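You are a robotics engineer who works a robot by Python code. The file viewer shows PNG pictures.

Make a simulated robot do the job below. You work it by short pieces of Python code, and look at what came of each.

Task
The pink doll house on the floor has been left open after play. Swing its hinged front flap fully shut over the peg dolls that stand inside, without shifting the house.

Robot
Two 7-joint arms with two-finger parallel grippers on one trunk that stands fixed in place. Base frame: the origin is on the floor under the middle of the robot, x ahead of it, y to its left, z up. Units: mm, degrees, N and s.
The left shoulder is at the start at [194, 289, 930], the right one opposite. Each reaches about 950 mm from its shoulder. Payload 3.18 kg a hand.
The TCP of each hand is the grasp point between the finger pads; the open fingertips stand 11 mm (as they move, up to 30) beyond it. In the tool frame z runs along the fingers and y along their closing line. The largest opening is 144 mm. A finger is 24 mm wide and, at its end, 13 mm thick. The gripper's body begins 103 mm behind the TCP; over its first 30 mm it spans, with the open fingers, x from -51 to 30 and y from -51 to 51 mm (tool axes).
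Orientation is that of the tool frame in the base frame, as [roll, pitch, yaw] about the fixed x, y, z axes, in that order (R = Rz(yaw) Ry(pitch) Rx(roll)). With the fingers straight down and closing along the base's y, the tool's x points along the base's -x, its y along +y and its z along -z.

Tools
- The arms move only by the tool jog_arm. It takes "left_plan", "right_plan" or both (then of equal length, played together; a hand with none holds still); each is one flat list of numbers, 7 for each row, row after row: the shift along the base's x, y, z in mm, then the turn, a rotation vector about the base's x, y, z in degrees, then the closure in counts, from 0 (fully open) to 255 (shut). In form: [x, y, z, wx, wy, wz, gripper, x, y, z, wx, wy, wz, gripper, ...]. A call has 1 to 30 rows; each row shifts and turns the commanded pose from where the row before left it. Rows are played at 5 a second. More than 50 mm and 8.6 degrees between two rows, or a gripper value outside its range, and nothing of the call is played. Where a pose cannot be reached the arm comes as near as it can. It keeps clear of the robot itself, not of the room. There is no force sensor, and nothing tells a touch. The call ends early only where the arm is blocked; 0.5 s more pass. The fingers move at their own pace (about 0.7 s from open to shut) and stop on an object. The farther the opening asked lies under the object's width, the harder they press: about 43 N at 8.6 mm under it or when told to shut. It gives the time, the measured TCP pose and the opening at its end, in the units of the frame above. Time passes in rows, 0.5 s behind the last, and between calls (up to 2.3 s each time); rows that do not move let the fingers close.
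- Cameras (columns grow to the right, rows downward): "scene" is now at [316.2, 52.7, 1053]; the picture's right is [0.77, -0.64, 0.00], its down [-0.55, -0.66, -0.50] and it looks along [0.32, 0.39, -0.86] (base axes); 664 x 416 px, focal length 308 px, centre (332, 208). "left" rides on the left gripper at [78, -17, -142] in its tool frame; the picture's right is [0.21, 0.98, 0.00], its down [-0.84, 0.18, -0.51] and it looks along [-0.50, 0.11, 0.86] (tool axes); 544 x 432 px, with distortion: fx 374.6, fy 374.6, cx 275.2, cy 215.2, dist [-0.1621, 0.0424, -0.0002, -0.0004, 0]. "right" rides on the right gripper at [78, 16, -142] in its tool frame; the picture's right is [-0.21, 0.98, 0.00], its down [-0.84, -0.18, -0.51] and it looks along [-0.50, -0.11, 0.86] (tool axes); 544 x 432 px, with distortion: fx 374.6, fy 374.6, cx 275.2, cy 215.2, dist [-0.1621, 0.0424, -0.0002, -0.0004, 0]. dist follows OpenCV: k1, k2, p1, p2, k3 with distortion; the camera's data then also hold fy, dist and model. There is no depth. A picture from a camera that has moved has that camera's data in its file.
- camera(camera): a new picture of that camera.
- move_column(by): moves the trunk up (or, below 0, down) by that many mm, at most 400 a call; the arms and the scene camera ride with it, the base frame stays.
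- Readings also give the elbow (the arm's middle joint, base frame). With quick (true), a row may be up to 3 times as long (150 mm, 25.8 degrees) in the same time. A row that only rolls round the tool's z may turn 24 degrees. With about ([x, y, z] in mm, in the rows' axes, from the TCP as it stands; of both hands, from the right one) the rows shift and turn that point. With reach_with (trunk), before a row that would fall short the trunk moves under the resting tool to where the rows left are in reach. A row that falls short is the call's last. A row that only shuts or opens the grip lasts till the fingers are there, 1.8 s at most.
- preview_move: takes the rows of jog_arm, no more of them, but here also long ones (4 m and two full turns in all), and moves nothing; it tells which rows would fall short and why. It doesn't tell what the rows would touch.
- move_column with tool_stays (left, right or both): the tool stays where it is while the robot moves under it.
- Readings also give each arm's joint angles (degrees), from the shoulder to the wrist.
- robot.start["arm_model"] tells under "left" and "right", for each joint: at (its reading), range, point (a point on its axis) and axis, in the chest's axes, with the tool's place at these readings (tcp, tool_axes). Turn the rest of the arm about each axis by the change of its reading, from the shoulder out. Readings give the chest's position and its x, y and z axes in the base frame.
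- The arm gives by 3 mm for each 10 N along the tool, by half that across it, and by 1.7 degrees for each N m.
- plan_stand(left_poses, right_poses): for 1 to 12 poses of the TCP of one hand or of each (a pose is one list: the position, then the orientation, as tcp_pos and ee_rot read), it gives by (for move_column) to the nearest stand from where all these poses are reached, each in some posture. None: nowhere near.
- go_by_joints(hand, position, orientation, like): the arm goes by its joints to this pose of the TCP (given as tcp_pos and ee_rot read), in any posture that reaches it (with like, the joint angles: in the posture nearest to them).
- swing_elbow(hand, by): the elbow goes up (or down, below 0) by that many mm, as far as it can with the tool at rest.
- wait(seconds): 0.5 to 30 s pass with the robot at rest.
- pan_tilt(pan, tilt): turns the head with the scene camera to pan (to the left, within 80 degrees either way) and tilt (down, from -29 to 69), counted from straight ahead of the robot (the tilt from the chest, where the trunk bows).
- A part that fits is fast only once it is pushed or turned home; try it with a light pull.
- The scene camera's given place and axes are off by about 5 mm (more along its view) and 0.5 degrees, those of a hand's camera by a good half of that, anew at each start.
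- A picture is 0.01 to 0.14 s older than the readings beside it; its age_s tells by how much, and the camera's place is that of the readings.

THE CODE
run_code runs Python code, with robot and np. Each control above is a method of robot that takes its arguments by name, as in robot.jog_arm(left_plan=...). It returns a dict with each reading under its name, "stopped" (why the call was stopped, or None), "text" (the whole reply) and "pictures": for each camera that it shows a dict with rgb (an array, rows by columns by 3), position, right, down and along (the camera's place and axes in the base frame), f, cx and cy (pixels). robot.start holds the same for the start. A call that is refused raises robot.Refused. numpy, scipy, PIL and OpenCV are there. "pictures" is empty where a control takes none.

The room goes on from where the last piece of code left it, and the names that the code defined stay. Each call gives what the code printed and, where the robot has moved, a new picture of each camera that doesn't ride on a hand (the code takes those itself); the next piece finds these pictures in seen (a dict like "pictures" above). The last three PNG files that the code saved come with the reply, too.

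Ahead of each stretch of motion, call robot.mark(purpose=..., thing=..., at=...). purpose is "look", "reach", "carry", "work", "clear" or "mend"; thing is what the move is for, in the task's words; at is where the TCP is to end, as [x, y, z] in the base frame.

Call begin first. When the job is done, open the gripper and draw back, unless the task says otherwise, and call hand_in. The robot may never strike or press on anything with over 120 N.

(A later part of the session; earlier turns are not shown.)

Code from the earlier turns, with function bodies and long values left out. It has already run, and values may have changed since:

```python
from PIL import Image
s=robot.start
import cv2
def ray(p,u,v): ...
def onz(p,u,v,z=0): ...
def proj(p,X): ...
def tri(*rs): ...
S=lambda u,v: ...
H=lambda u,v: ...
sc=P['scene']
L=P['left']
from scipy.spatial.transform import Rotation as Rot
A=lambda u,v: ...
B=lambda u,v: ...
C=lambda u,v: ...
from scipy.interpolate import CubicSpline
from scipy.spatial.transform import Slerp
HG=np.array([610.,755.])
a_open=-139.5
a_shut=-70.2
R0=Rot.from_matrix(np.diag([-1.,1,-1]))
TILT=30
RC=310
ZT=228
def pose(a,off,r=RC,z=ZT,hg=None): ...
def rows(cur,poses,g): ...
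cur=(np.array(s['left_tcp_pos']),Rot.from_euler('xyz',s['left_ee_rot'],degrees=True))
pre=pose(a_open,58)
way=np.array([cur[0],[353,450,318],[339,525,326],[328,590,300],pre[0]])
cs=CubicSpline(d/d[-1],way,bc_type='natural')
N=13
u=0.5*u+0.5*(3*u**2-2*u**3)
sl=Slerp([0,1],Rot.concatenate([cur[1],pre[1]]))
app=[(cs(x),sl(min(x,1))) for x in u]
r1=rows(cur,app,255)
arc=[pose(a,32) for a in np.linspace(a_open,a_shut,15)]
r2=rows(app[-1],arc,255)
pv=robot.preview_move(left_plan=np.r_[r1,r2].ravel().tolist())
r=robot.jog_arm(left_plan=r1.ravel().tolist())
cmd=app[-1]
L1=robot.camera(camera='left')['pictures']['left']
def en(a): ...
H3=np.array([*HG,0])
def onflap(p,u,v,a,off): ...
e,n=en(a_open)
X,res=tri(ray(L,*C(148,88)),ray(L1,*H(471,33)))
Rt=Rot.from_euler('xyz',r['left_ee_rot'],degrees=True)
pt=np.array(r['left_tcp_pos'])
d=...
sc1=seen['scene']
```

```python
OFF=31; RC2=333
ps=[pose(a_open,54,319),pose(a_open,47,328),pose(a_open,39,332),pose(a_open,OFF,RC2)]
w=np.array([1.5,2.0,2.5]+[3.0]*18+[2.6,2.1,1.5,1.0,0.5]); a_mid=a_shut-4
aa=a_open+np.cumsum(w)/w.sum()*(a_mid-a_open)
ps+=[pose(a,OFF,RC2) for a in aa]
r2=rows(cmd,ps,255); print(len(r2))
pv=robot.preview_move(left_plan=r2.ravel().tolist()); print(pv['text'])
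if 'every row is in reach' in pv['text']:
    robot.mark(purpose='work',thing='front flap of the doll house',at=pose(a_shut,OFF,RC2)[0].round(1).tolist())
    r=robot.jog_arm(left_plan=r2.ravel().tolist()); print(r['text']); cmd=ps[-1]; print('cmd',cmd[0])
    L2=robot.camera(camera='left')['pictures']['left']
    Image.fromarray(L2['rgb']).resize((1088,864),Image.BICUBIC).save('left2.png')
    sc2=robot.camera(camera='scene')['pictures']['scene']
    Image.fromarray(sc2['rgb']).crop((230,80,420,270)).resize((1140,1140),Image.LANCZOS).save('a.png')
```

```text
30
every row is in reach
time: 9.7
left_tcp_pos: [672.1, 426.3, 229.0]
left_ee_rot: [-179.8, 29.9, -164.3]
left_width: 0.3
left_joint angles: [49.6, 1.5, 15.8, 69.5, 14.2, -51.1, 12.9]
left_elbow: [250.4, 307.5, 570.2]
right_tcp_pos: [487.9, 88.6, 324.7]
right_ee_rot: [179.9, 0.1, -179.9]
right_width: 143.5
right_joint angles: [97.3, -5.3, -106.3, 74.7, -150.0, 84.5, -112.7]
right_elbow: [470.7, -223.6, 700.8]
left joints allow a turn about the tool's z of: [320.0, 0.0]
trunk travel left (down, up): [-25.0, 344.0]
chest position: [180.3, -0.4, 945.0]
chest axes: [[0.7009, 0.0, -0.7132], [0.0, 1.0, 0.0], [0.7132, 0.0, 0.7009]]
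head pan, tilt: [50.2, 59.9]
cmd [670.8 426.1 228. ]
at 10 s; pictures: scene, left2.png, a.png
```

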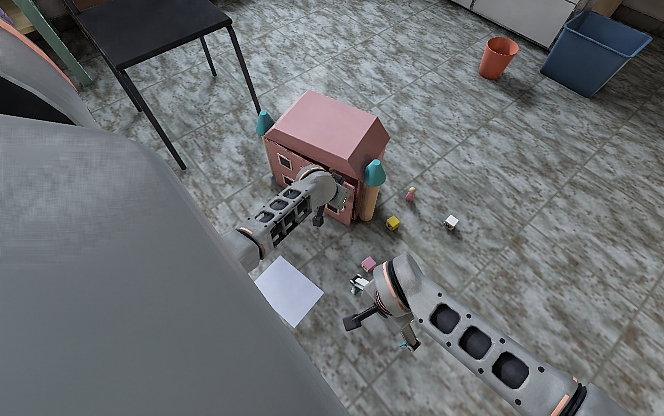

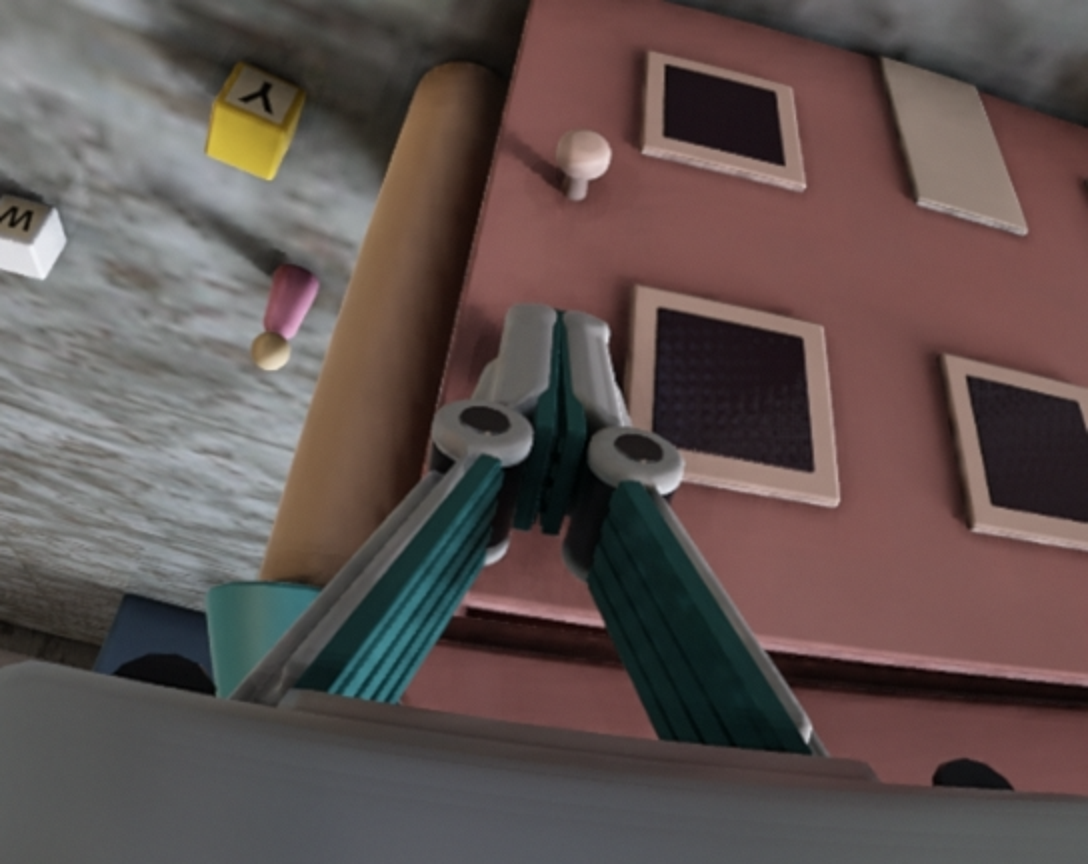

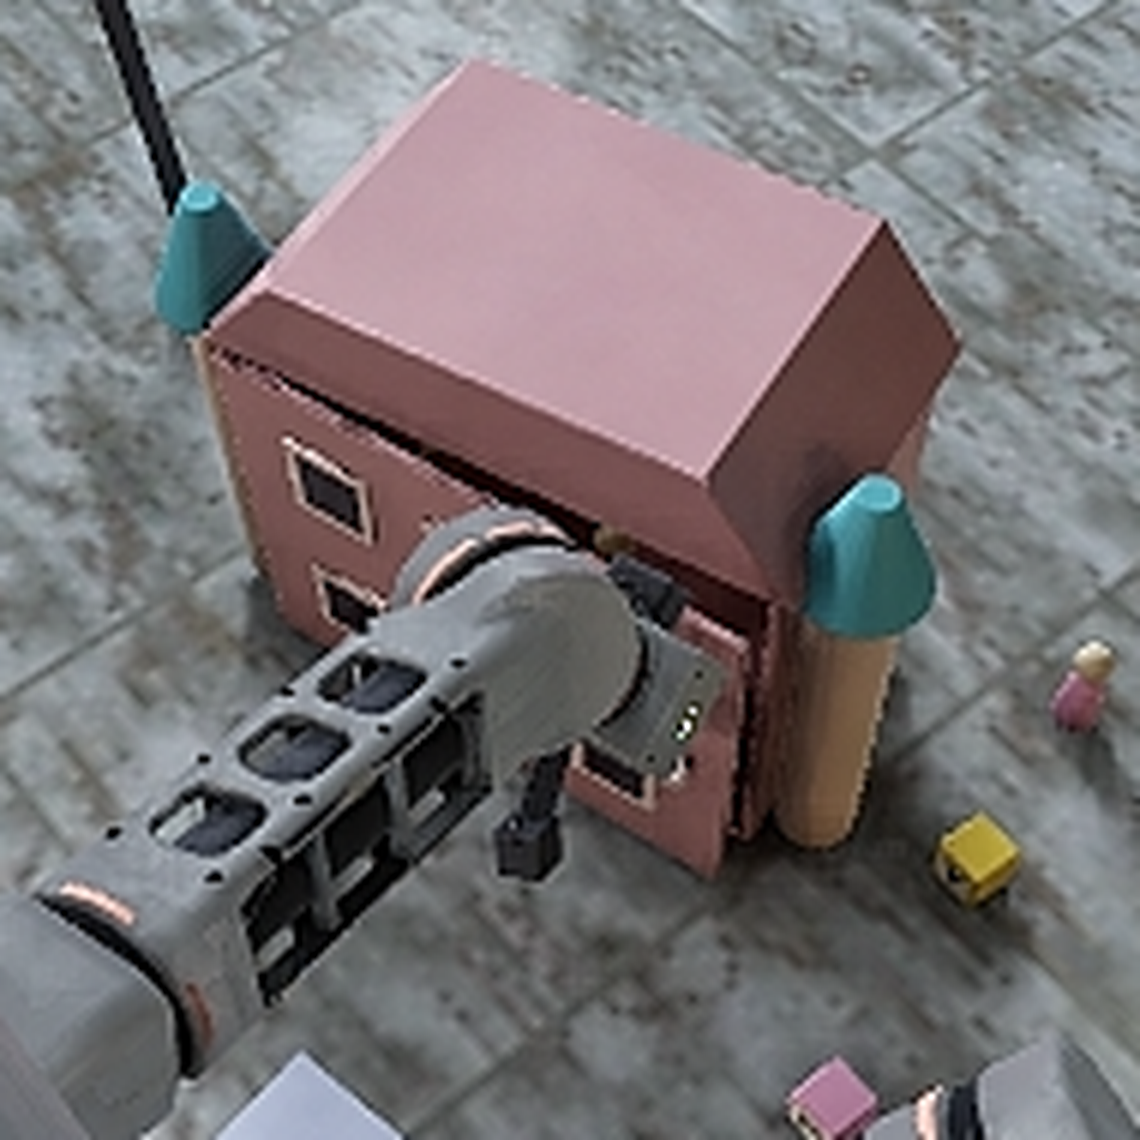

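```python
Z=lambda u,v:(230+u/6-.5,80+v/6-.5)
e,n=en(a_shut)
def loc(X): return np.array([(X-H3)@e,(X-H3)@n,X[2]])
print('scene flap outer bottom corner',loc(onz(sc2,*Z(710,880),4)),'wall bottom',loc(onz(sc2,*Z(746,841),0)), 'start',loc(onz(sc,*B(545,1000),0)))
print('scene flap top corner',loc(onz(sc2,*Z(738,652),260)),loc(onz(sc2,*Z(745,638),260)),'wall top',loc(onz(sc2,*Z(776,606),260)))
# flap plane from known features in L1 (off=4) vs L2
from scipy.optimize import least_squares
f1=[(565,111),(700,140),(700,240),(549,208),(702,374),(700,540),(815,400),(825,562),(486,221),(793,107),(887,133),(918,276),(809,250)]
f2=[(648,51),(795,87),(806,187),(643,150),(825,325),(840,505),(943,354),(971,531),(583,155),(881,58),(978,88),(1028,232),(917,202)]
offs=[7]*8+[18.5]+[7]*4
def X1(uv,off):
    rz=onflap(L1,*H(*uv),a_open,off); return rz
def res(x):
    out=[]
    ee,nn=en(x[0])
    for a,b,o in zip(f1,f2,offs):
        rz=X1(a,o); X=H3+np.array([x[1],x[2],0])+ee*rz[0]-nn*o+[0,0,rz[1]]
        out+=list(proj(L2,X)[0]-np.array(H(*b)))
    return np.array(out)
o=least_squares(res,[-74,0,0]); print(o.x,np.abs(o.fun).max())
o=least_squares(lambda x:res([x[0],0,0]),[-74]); print(o.x,np.abs(o.fun).max())
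print('house corner via L',loc(onz(L,*H(463,643),3)),loc(onz(L,*H(463,643),0)),loc(onz(L,*H(885,598),3)))
Image.fromarray(L2['rgb']).crop((180,270,544,400)).resize((1456,520),Image.LANCZOS).save('b.png')
Image.fromarray(sc2['rgb']).crop((335,165,385,235)).resize((800,1120),Image.BICUBIC).save('a.png')
Image.fromarray(L['rgb']).crop((180,280,300,370)).resize((1080,810),Image.BICUBIC).save('c.png')
```

```text
scene flap outer bottom corner [345.9 -27.6   4. ] wall bottom [351.5  10.6   0. ] start [351.8  11.6   0. ]
scene flap top corner [347.3 -23.9 260. ] [346.3 -14.4 260. ] wall top [350.7  11.7 260. ]
[-73.7  -8.4  -0.1] 1.1918725834052566
[-75.7] 4.8989259447531595
house corner via L [357.7   0.9   3. ] [358.6   3.9   0. ] [20.   2.9  3. ]
at 10 s; pictures: b.png, a.png, c.png
```

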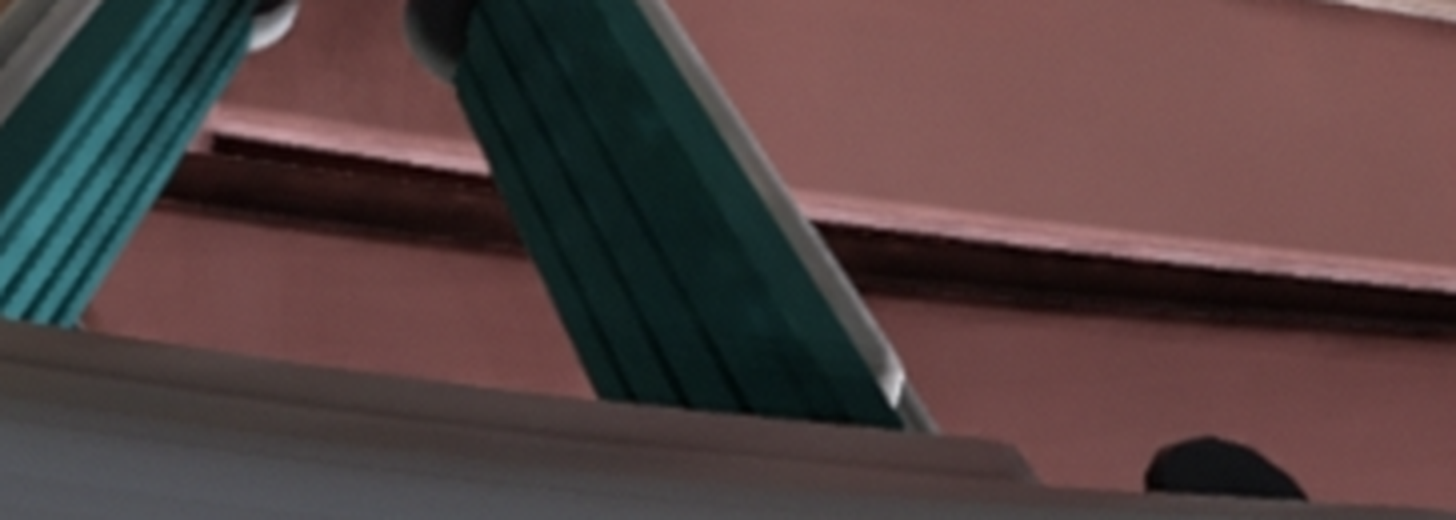

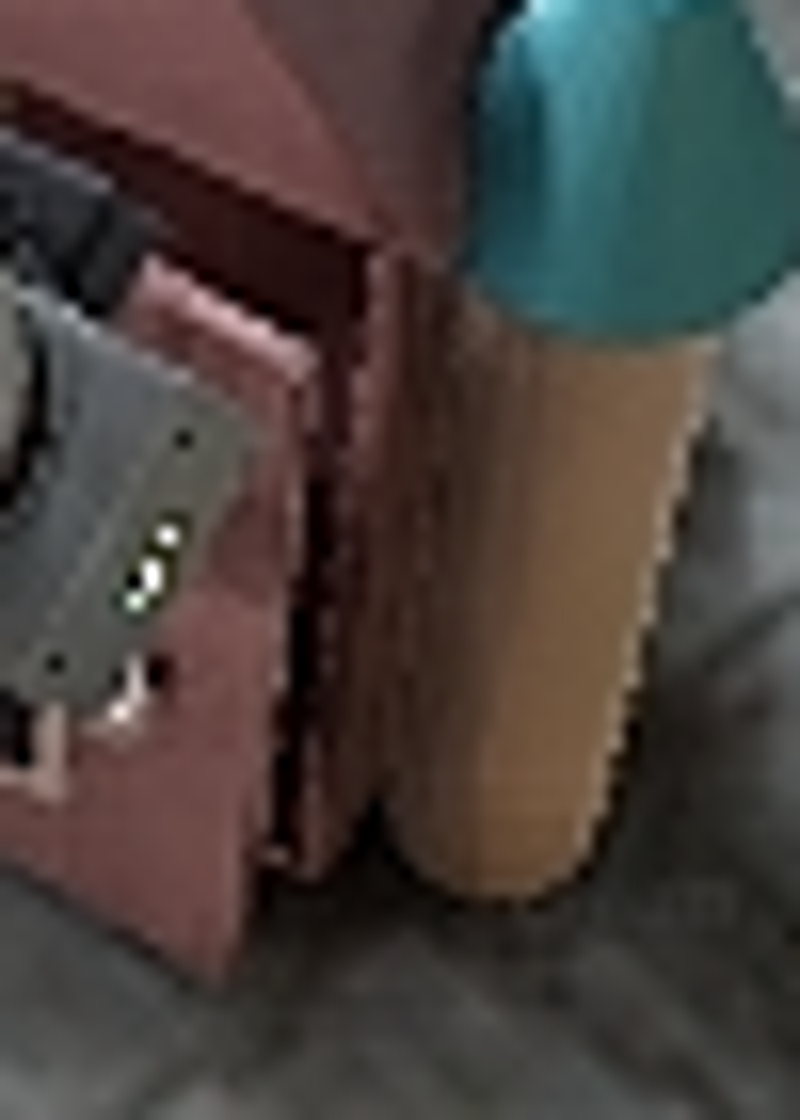

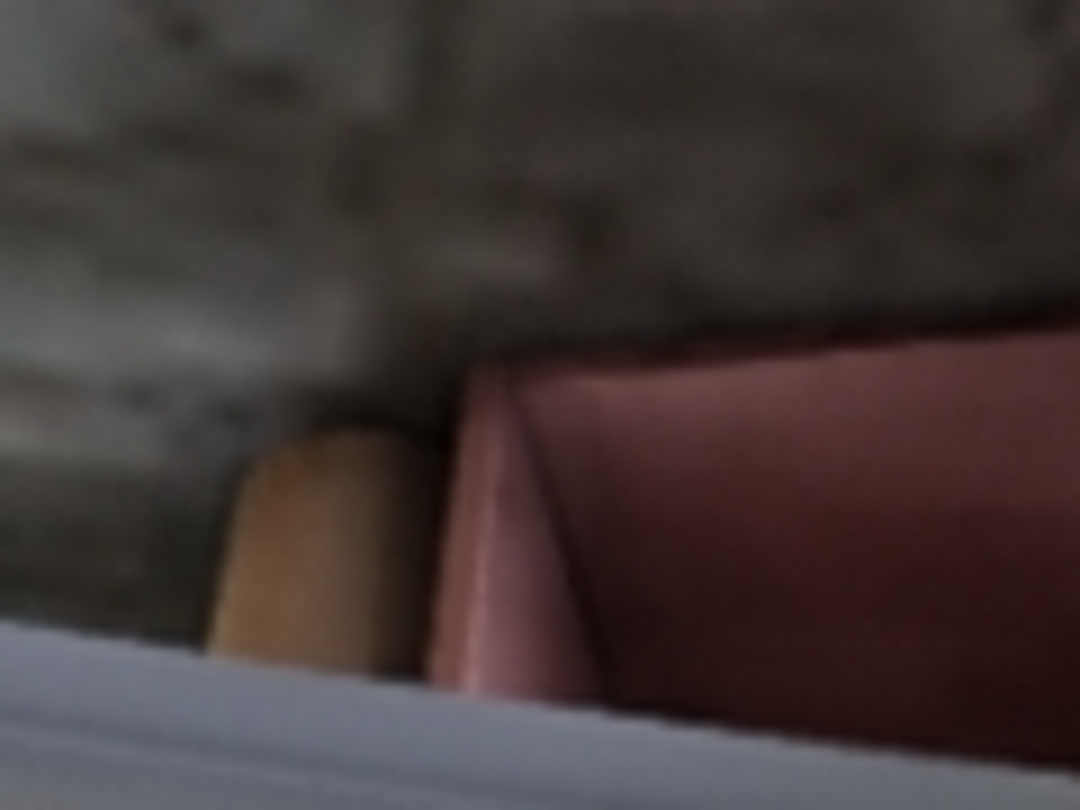

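```python
Y=lambda u,v:(335+u/16-.5,165+v/16-.5)
for nme,uv,z in [('flap out bot',(215,985),3),('flap in bot',(238,962),3),('wall bot',(312,882),0),('flap out top',(298,385),260),('flap in top',(317,358),260),('wall top',(398,255),260)]:
    print(nme,loc(onz(sc2,*Y(*uv),z)))
w=np.array([.6,1,1,1,.9,.7,.5,.3]); a_3=a_mid+np.degrees(25/333)
aa=a_mid+np.cumsum(w)/w.sum()*(a_3-a_mid)
ps=[pose(a,OFF,RC2) for a in aa]
r3=rows(cmd,ps,255)
pv=robot.preview_move(left_plan=r3.ravel().tolist()); print(pv['text'])
if 'every row is in reach' in pv['text']:
    robot.mark(purpose='work',thing='front flap of the doll house',at=ps[-1][0].round(1).tolist())
    r=robot.jog_arm(left_plan=r3.ravel().tolist()); print(r['text']); cmd=ps[-1]; print('cmd',cmd[0])
    L3=robot.camera(camera='left')['pictures']['left']
    Image.fromarray(L3['rgb']).resize((1088,864),Image.BICUBIC).save('left3.png')
    sc3=robot.camera(camera='scene')['pictures']['scene']
    Image.fromarray(sc3['rgb']).crop((230,80,420,270)).resize((1140,1140),Image.LANCZOS).save('a.png')
    Image.fromarray(sc3['rgb']).crop((335,165,385,235)).resize((800,1120),Image.BICUBIC).save('b.png')
```

```text
flap out bot [345.8 -26.6   3. ]
flap in bot [347.6 -18.4   3. ]
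wall bot [352.   11.1   0. ]
flap out top [349.7 -24.2 260. ]
flap in top [349.9 -16.8 260. ]
wall top [352.1  12.8 260. ]
every row is in reach
time: 11.6
left_tcp_pos: [696.7, 429.9, 228.9]
left_ee_rot: [179.8, 29.7, -159.9]
left_width: 0.3
left_joint angles: [54.3, 1.5, 15.5, 63.9, 8.7, -50.3, 20.0]
left_elbow: [276.3, 307.6, 574.5]
right_tcp_pos: [487.9, 88.5, 324.6]
right_ee_rot: [179.9, 0.1, -179.9]
right_width: 143.5
right_joint angles: [97.4, -5.3, -106.3, 74.8, -150.0, 84.5, -112.6]
right_elbow: [470.7, -223.6, 700.8]
left joints allow a turn about the tool's z of: [320.0, 0.0]
trunk travel left (down, up): [-25.0, 344.0]
chest position: [180.4, -0.4, 944.7]
chest axes: [[0.7001, 0.0, -0.714], [0.0, 1.0, 0.0], [0.714, 0.0, 0.7001]]
head pan, tilt: [50.2, 59.9]
cmd [695.3 431.6 228. ]
at 12 s; pictures: scene, left3.png, a.png, b.png
```

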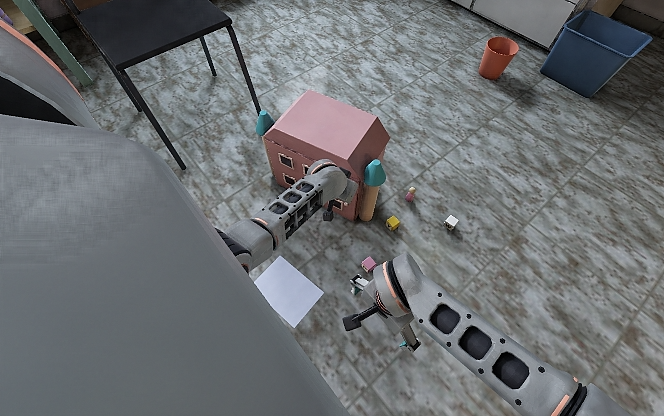

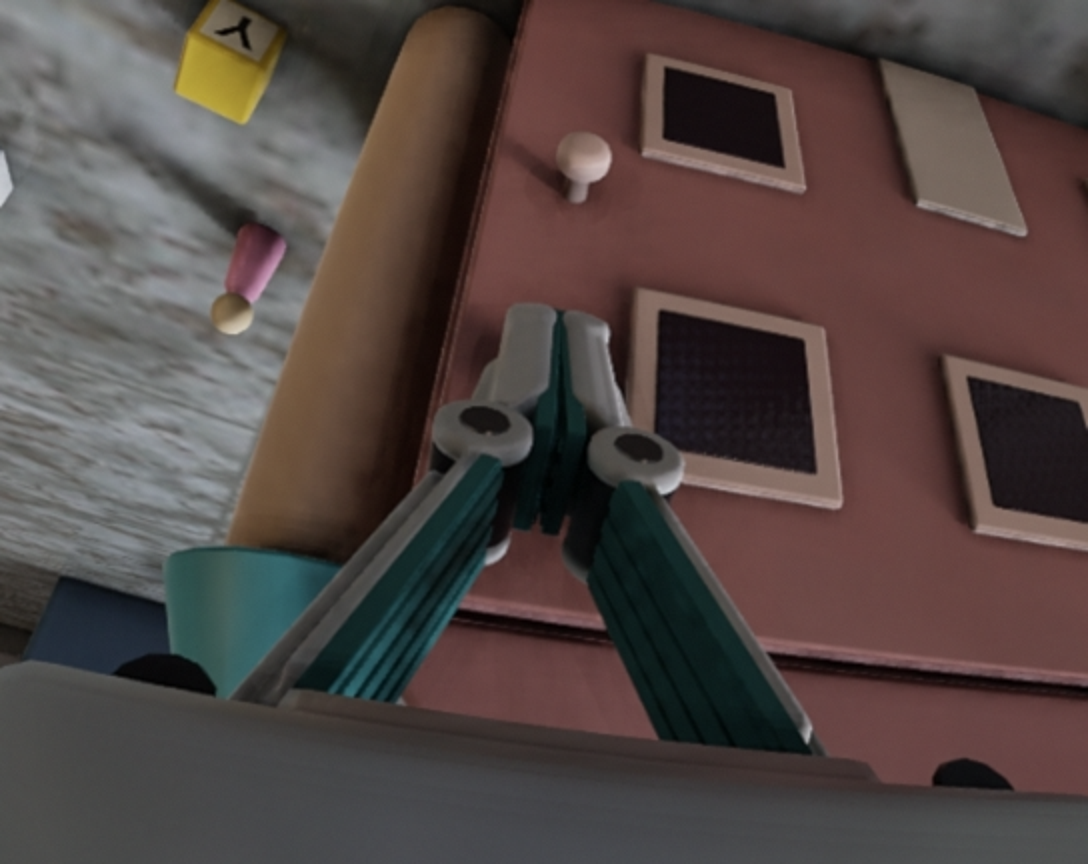

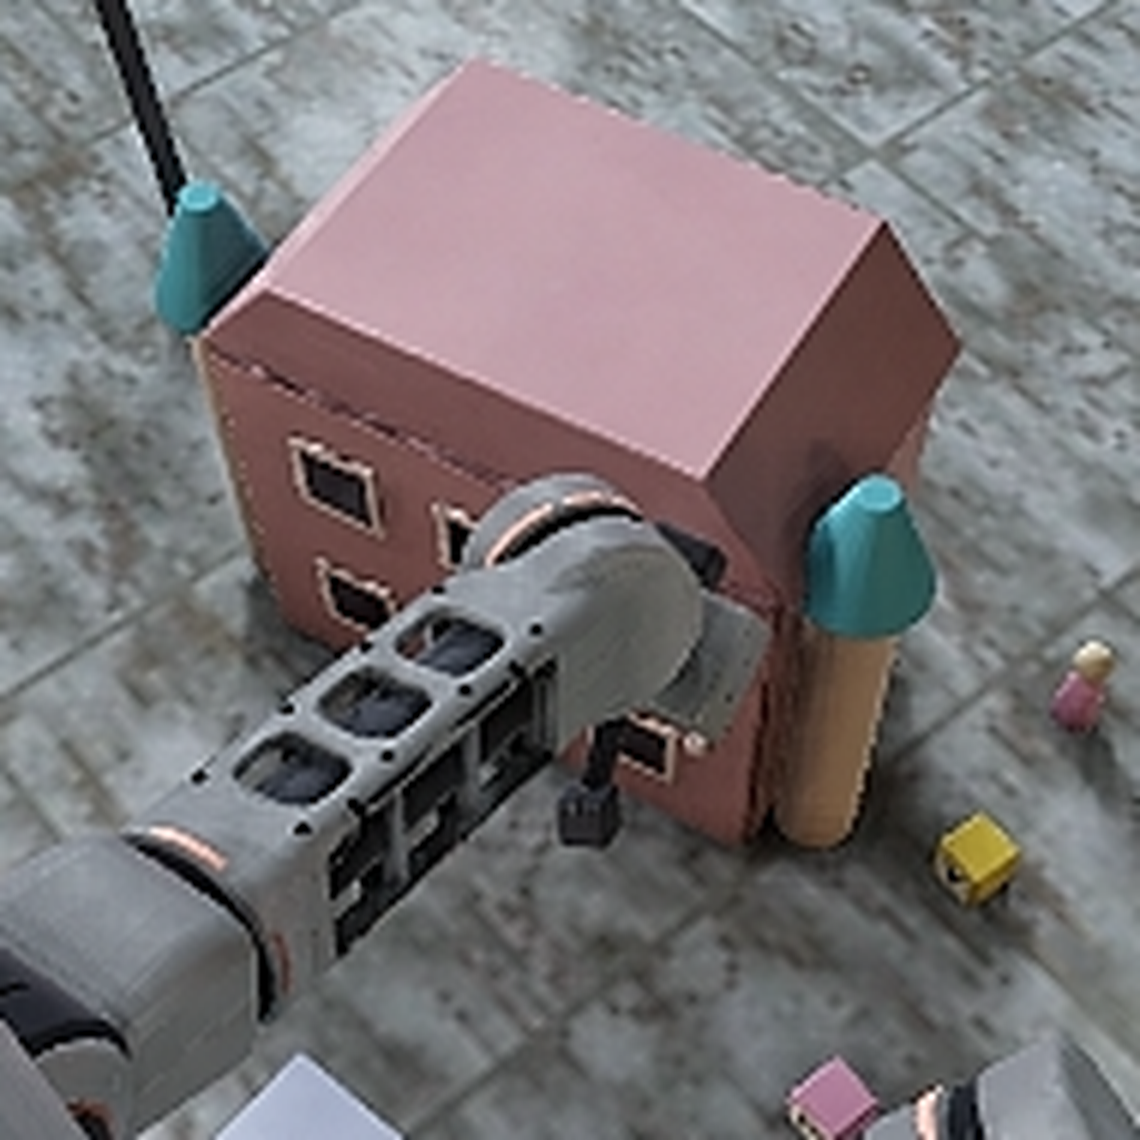

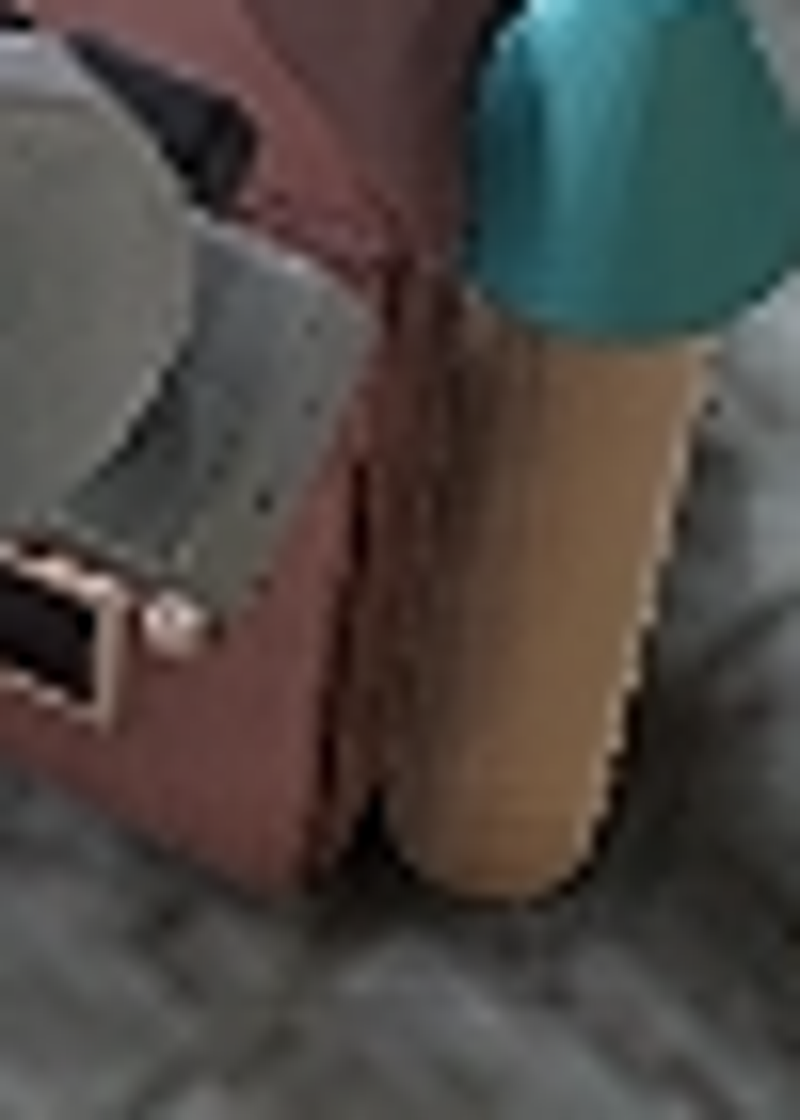

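```python
Image.fromarray(L3['rgb']).crop((180,270,544,400)).resize((1456,520),Image.LANCZOS).save('b.png')
Image.fromarray(np.clip(L3['rgb'].astype(float)*1.8,0,255).astype('uint8')).crop((180,0,300,260)).resize((720,1560),Image.BICUBIC).save('c.png')
for nme,uv,z in [('flap out bot',(290,893),3)]:
    print(nme,loc(onz(sc3,*Y(*uv),z)))
def g(p): return cv2.cvtColor(p['rgb'],cv2.COLOR_RGB2GRAY).astype(np.float32)
def shift(a,b,box):
    x0,y0,x1,y1=box; W=np.eye(2,3,dtype=np.float32)
    cc,W=cv2.findTransformECC(g(a)[y0:y1,x0:x1],g(b)[y0:y1,x0:x1],W,cv2.MOTION_TRANSLATION,(3,200,1e-6),None,3)
    return round(cc,3),round(float(W[0,2]),2),round(float(W[1,2]),2)
for nme,box in dict(roof=(295,85,395,150),towerR=(362,155,392,225),towerL=(250,105,280,135),floor=(400,180,470,240),floor2=(330,20,450,80)).items():
    print(nme,shift(sc,sc2,box),shift(sc,sc3,box))
# gable lower edge in L2, L3
def edge(p,cols,v0,v1):
    G=p['rgb'][...,0].astype(float); out=[]
    for u in cols:
        pr=G[v0:v1,u-1:u+2].mean(1); print(u,v0,pr.round().astype(int).tolist())
edge(L3,[240,290],295,325); edge(L3,[400,470,535],318,355)
edge(L2,[240,290],295,335); edge(L2,[400,470,535],318,360)
```

```text
flap out bot [349.6   4.3   3. ]
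roof (1.0, 0.03, -0.01) (0.999, -0.01, -0.02)
towerR (0.989, 0.09, -0.04) (0.992, 0.04, -0.04)
towerL (0.998, 0.02, -0.01) (0.996, -0.09, -0.04)
floor (0.994, 0.01, -0.02) (0.997, -0.0, 0.02)
floor2 (0.999, 0.0, -0.01) (0.999, -0.01, -0.02)
240 295 [91, 93, 99, 112, 125, 129, 127, 130, 135, 130, 95, 42, 12, 11, 12, 23, 41, 29, 30, 42, 60, 74, 80, 83, 84, 87, 91, 93, 95, 96]
290 295 [89, 88, 89, 88, 89, 91, 91, 92, 93, 94, 104, 118, 126, 125, 121, 127, 127, 113, 70, 25, 14, 18, 26, 39, 32, 29, 43, 65, 82, 90]
400 318 [108, 109, 118, 132, 141, 137, 124, 117, 112, 96, 45, 14, 19, 24, 32, 34, 32, 45, 65, 79, 87, 91, 94, 96, 98, 99, 100, 101, 101, 103, 101, 101, 103, 107, 108, 110, 106]
470 318 [105, 106, 106, 106, 106, 107, 107, 107, 108, 108, 114, 128, 137, 128, 114, 116, 113, 85, 35, 10, 14, 24, 39, 32, 38, 56, 76, 87, 91, 97, 99, 99, 100, 102, 103, 104, 105]
535 318 [102, 102, 103, 102, 103, 103, 103, 103, 103, 102, 102, 103, 103, 104, 104, 104, 105, 112, 131, 140, 120, 108, 105, 92, 49, 14, 12, 22, 32, 38, 40, 54, 71, 81, 89, 94, 96]
240 295 [113, 124, 138, 150, 154, 168, 184, 185, 154, 85, 32, 21, 22, 28, 45, 41, 41, 42, 40, 38, 33, 29, 25, 21, 19, 17, 19, 29, 41, 47, 64, 87, 100, 102, 104, 106, 107, 109, 111, 111]
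290 295 [110, 109, 110, 109, 110, 111, 111, 114, 120, 134, 151, 163, 162, 169, 183, 182, 155, 77, 28, 31, 36, 41, 42, 45, 46, 45, 40, 35, 31, 28, 27, 26, 26, 30, 43, 45, 55, 70, 89, 97]
400 318 [131, 137, 152, 162, 164, 164, 167, 166, 152, 76, 23, 26, 30, 34, 33, 28, 26, 23, 21, 18, 18, 24, 26, 31, 32, 42, 59, 77, 84, 88, 93, 93, 97, 101, 107, 114, 114, 110, 101, 90, 86, 85]
470 318 [128, 128, 127, 128, 129, 129, 128, 128, 128, 130, 139, 156, 164, 157, 163, 171, 160, 84, 27, 26, 30, 29, 27, 24, 21, 19, 18, 25, 29, 32, 34, 40, 56, 74, 83, 89, 91, 97, 102, 104, 103, 103]
535 318 [125, 125, 125, 125, 125, 125, 125, 125, 125, 125, 124, 124, 124, 125, 126, 126, 127, 135, 155, 165, 155, 153, 151, 130, 68, 23, 20, 22, 21, 18, 15, 13, 19, 25, 25, 24, 37, 57, 71, 80, 88, 93]
at 12 s; pictures: b.png, c.png
```

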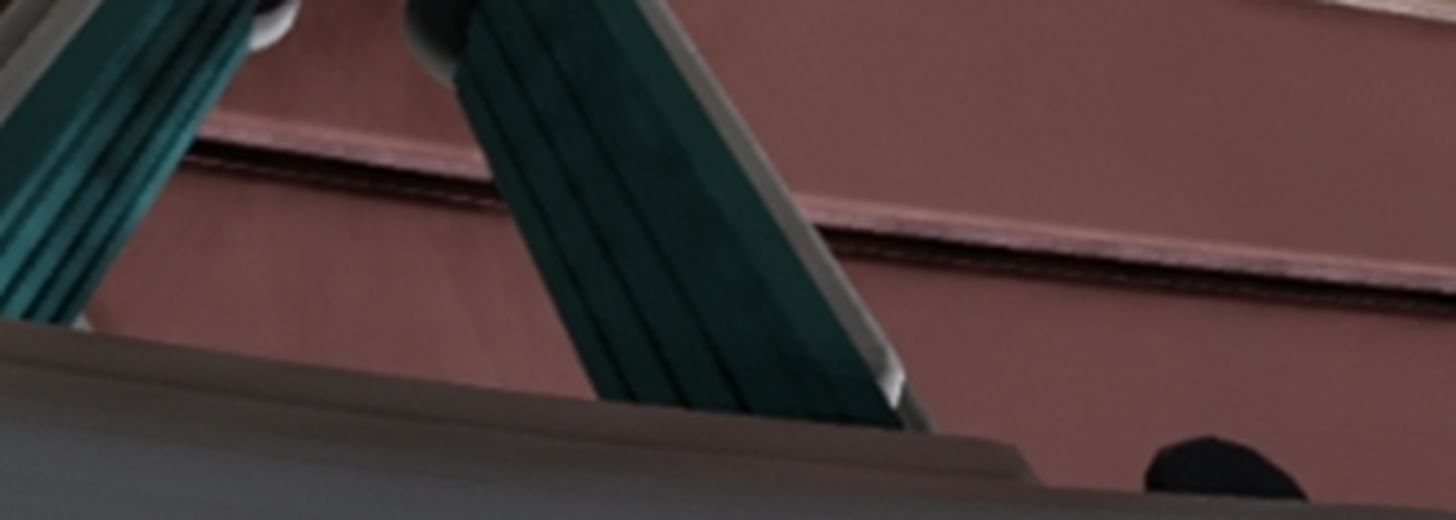

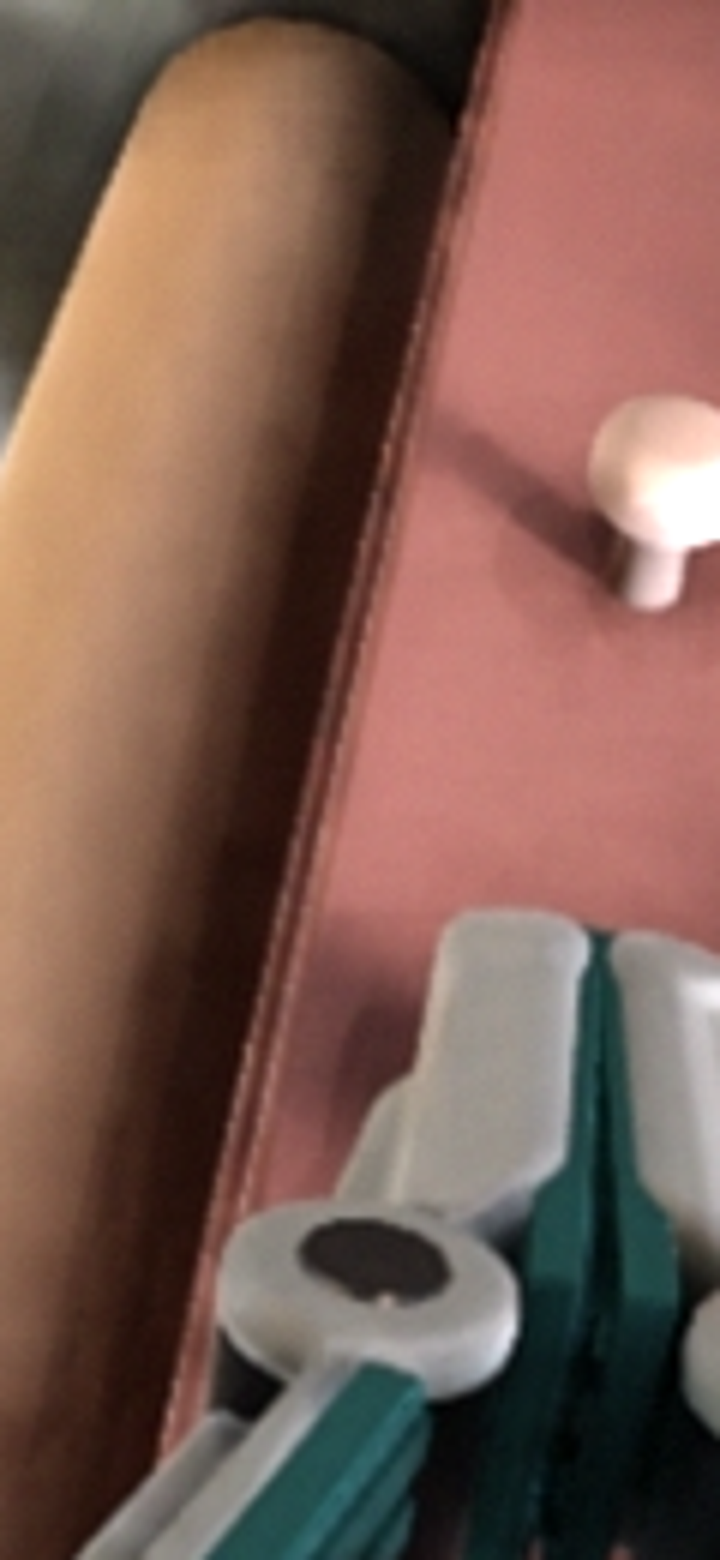

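```python
def seam(p):
    G=cv2.GaussianBlur(p['rgb'][...,0].astype(float),(5,1),1.2); A_,B_=[],[]
    for u in list(range(240,296,4))+list(range(400,540,4)):
        vc=int(np.interp(u,[240,290,400,470,535],[305,313,328,335,342]))
        pr=G[vc-4:vc+32,u]; d=np.diff(pr)
        i=np.argmin(d[:9]); a=i+.5+0.5*(d[i-1]-d[i+1])/(d[i-1]-2*d[i]+d[i+1])
        th=(np.median(pr[-5:])+30)/2-4
        j=max(k for k in range(len(pr)-1) if pr[k]<th<=pr[k+1]); b=j+(th-pr[j])/(pr[j+1]-pr[j])
        A_.append((u,vc-4+a)); B_.append((u,vc-4+b))
    return A_,B_
for nme,p in (('L2',L2),('L3',L3)):
    A_,B_=seam(p)
    for zf,zg in ((262,264),(262,265),(262,266)):
        F=np.array([loc(onz(p,*q,zf)) for q in A_]); Gb=np.array([loc(onz(p,*q,zg)) for q in B_])
        cf=np.polyfit(F[:,0],F[:,1],1); cg=np.polyfit(Gb[:,0],Gb[:,1],1)
        print(nme,zf,zg,'flap ang %.2f gable ang %.2f diff %.2f'%(np.degrees(cf[0]),np.degrees(cg[0]),np.degrees(cg[0]-cf[0])),'n at 333: %.1f %.1f'%(np.polyval(cf,333),np.polyval(cg,333)),'gap at 0: %.1f'%(cg[1]-cf[1]))
```

```text
L2 262 264 flap ang -3.59 gable ang 0.04 diff 3.63 n at 333: -15.4 20.7 gap at 0: 14.9
L2 262 265 flap ang -3.59 gable ang 0.04 diff 3.63 n at 333: -15.4 16.3 gap at 0: 10.6
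L2 262 266 flap ang -3.59 gable ang 0.04 diff 3.63 n at 333: -15.4 11.9 gap at 0: 6.2
L3 262 264 flap ang 0.92 gable ang 1.23 diff 0.31 n at 333: 9.8 19.5 gap at 0: 7.9
L3 262 265 flap ang 0.92 gable ang 1.23 diff 0.31 n at 333: 9.8 15.6 gap at 0: 4.0
L3 262 266 flap ang 0.92 gable ang 1.23 diff 0.31 n at 333: 9.8 11.8 gap at 0: 0.2
at 12 s; pictures: none, as the robot has not moved
```

```python
a_4=a_3+np.degrees(3/333)
ps=[pose(a,OFF,RC2) for a in np.linspace(a_3,a_4,4)[1:]]
r4=rows(cmd,ps,255)
robot.mark(purpose='work',thing='front flap of the doll house',at=ps[-1][0].round(1).tolist())
r=robot.jog_arm(left_plan=r4.ravel().tolist()); print(r['text']); cmd=ps[-1]; print('cmd',cmd[0])
L4=robot.camera(camera='left')['pictures']['left']
sc4=robot.camera(camera='scene')['pictures']['scene']
Image.fromarray(L4['rgb']).resize((1088,864),Image.BICUBIC).save('left4.png')
Image.fromarray(sc4['rgb']).crop((335,165,385,235)).resize((800,1120),Image.BICUBIC).save('b.png')
for nme,box in dict(roof=(295,85,395,150),towerR=(362,155,392,225),towerL=(250,105,280,135),floor=(400,180,470,240),flapwin=(330,198,352,216)).items():
    print(nme,shift(sc3,sc4,box))
for nme,box in dict(win=(320,20,420,100),knob=(268,55,315,110),cube=(80,0,150,70),doll=(95,105,150,175),cone=(75,262,125,320),towerfoot=(195,0,245,40),finger=(215,150,345,260)).items():
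    print(nme,shift(L3,L4,box))
for p in (L3,L4):
    A_,B_=seam(p); d=np.array(B_)[:,1]-np.array(A_)[:,1]; print('seam px',d[:14].mean().round(2),d[14:30].mean().round(2),d[30:].mean().round(2))
```

```text
time: 12.4
left_tcp_pos: [697.9, 432.1, 228.3]
left_ee_rot: [-180.0, 29.5, -159.4]
left_width: 0.3
left_joint angles: [54.8, 1.4, 15.7, 63.5, 8.4, -50.5, 20.4]
left_elbow: [283.3, 309.2, 576.8]
right_tcp_pos: [487.9, 88.6, 324.7]
right_ee_rot: [179.9, 0.1, -179.9]
right_width: 143.5
right_joint angles: [97.4, -5.3, -106.3, 74.8, -150.0, 84.5, -112.6]
right_elbow: [470.7, -223.6, 700.8]
left joints allow a turn about the tool's z of: [320.0, 0.0]
trunk travel left (down, up): [-25.0, 344.0]
chest position: [180.4, -0.4, 944.7]
chest axes: [[0.7, 0.0, -0.7141], [0.0, 1.0, 0.0001], [0.7141, 0.0, 0.7]]
head pan, tilt: [50.2, 59.9]
cmd [698.2 432.4 228. ]
roof (0.997, 0.05, -0.07)
towerR (0.99, 0.14, -0.16)
towerL (0.997, 0.07, 0.02)
floor (0.998, -0.0, 0.02)
flapwin (0.96, 0.23, -0.11)
win (0.996, -0.55, 1.12)
knob (0.993, -0.28, 0.51)
cube (0.997, -0.67, -1.64)
doll (0.995, -1.85, -0.82)
cone (0.989, -2.12, 0.05)
towerfoot (0.984, -0.57, 0.24)
finger (0.995, -0.21, 0.05)
seam px 9.3 8.24 7.73
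seam px 9.13 8.15 7.69
at 12 s; pictures: scene, left4.png, b.png
```

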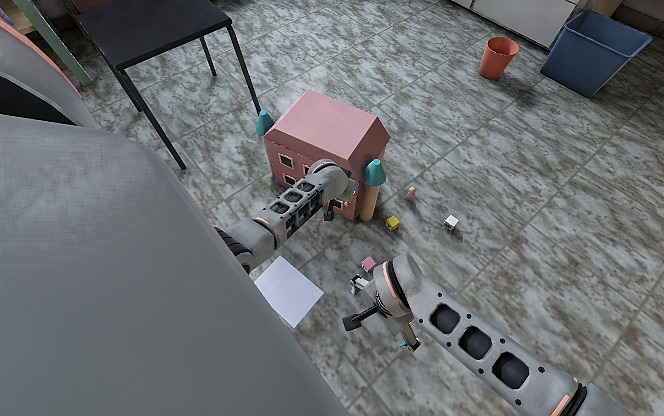

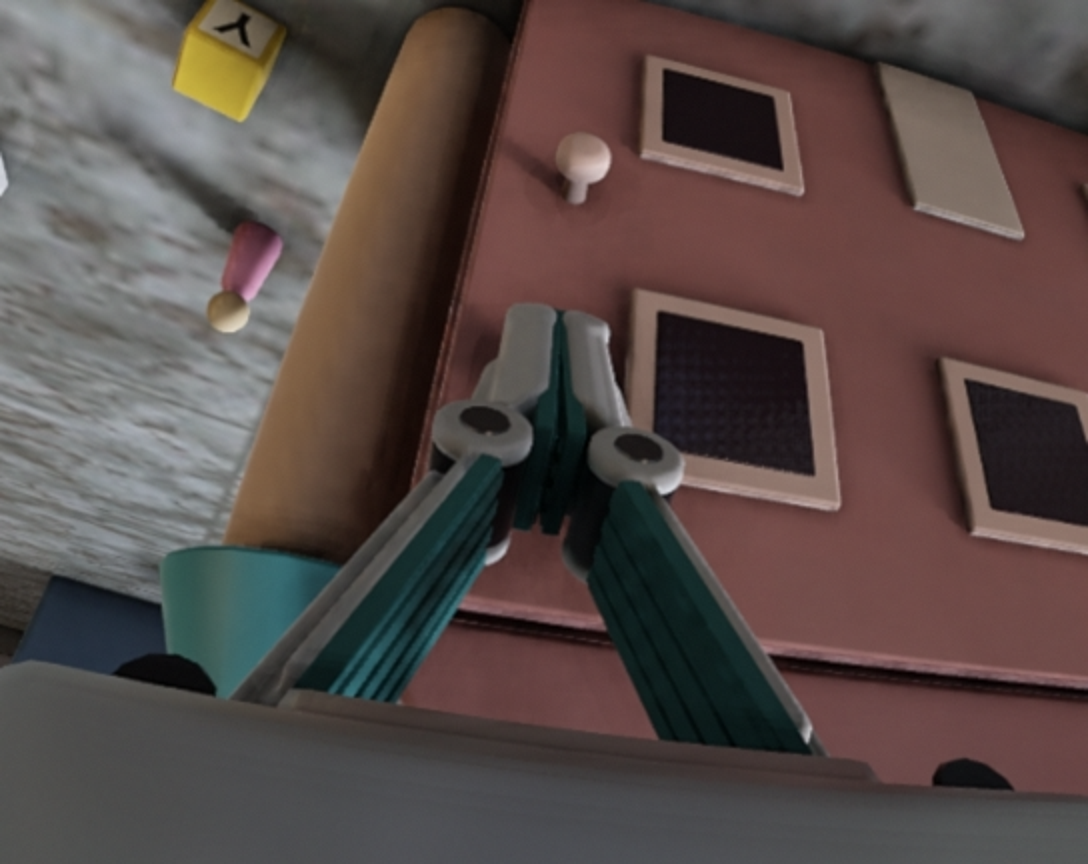

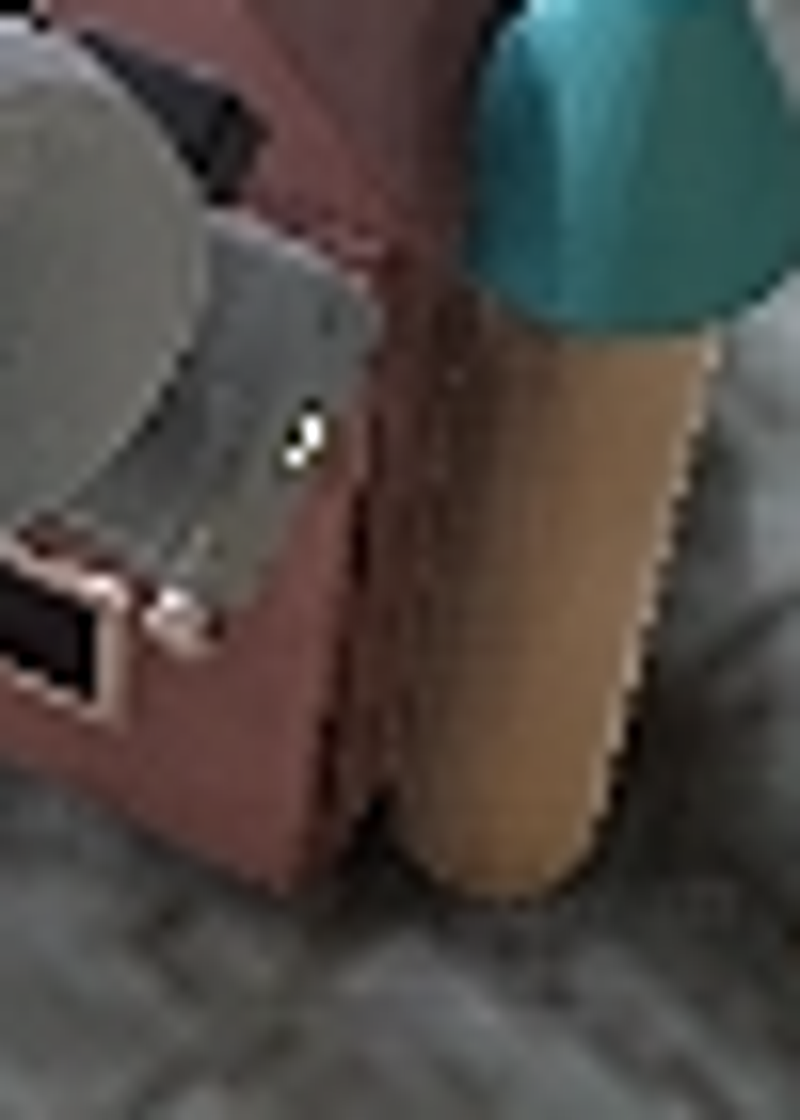

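```python
e,n=en(a_4)
back=[6,18,36,58,80,100,116,126,130]; up=[0,1,5,14,28,46,63,75,80]; side=[0,0,1,4,9,16,23,28,30]
ps=[(cmd[0]-n*b+np.array([0,0,u_])-e*s_,cmd[1]) for b,u_,s_ in zip(back,up,side)]
r5=rows(cmd,ps,[255,255,255,0,0,0,0,0,0])
pv=robot.preview_move(left_plan=r5.ravel().tolist()); print(pv['text'])
if 'every row is in reach' in pv['text']:
    robot.mark(purpose='clear',thing='front flap of the doll house',at=ps[-1][0].round(1).tolist())
    r=robot.jog_arm(left_plan=r5.ravel().tolist()); print(r['text']); cmd=ps[-1]
    L5=robot.camera(camera='left')['pictures']['left']
    sc5=robot.camera(camera='scene')['pictures']['scene']
    Image.fromarray(L5['rgb']).resize((1088,864),Image.BICUBIC).save('left5.png')
    Image.fromarray(sc5['rgb']).crop((230,80,420,270)).resize((1140,1140),Image.LANCZOS).save('a.png')
    Image.fromarray(sc5['rgb']).crop((335,165,385,235)).resize((800,1120),Image.BICUBIC).save('b.png')
    for nme,box in dict(roof=(295,85,395,150),towerR=(362,155,392,225),towerL=(250,105,280,135),floor=(400,180,470,240)).items():
        print(nme,shift(sc,sc5,box))
    print('flap edge vs pushed',shift(sc4,sc5,(340,208,360,226)))
```

```text
every row is in reach
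time: 14.9
left_tcp_pos: [567.2, 413.4, 307.8]
left_ee_rot: [179.7, 29.7, -159.5]
left_width: 143.6
left_joint angles: [29.7, 0.6, 12.2, 102.6, 17.0, -67.9, 29.2]
left_elbow: [122.7, 301.6, 573.0]
right_tcp_pos: [487.8, 88.5, 324.6]
right_ee_rot: [179.9, 0.0, -179.9]
right_width: 143.5
right_joint angles: [97.3, -5.3, -106.3, 74.6, -150.0, 84.4, -112.7]
right_elbow: [471.3, -224.8, 700.9]
left joints allow a turn about the tool's z of: [330.0, 0.0]
trunk travel left (down, up): [-25.0, 344.0]
chest position: [180.2, -0.4, 945.2]
chest axes: [[0.7014, 0.0, -0.7128], [0.0, 1.0, 0.0], [0.7128, 0.0, 0.7014]]
head pan, tilt: [50.2, 59.9]
roof (0.994, 0.15, -0.13)
towerR (0.951, 0.36, -0.26)
towerL (0.987, 0.18, 0.09)
floor (0.997, 0.02, -0.01)
flap edge vs pushed (0.667, 0.49, 0.6)
at 15 s; pictures: scene, left5.png, a.png, b.png
```

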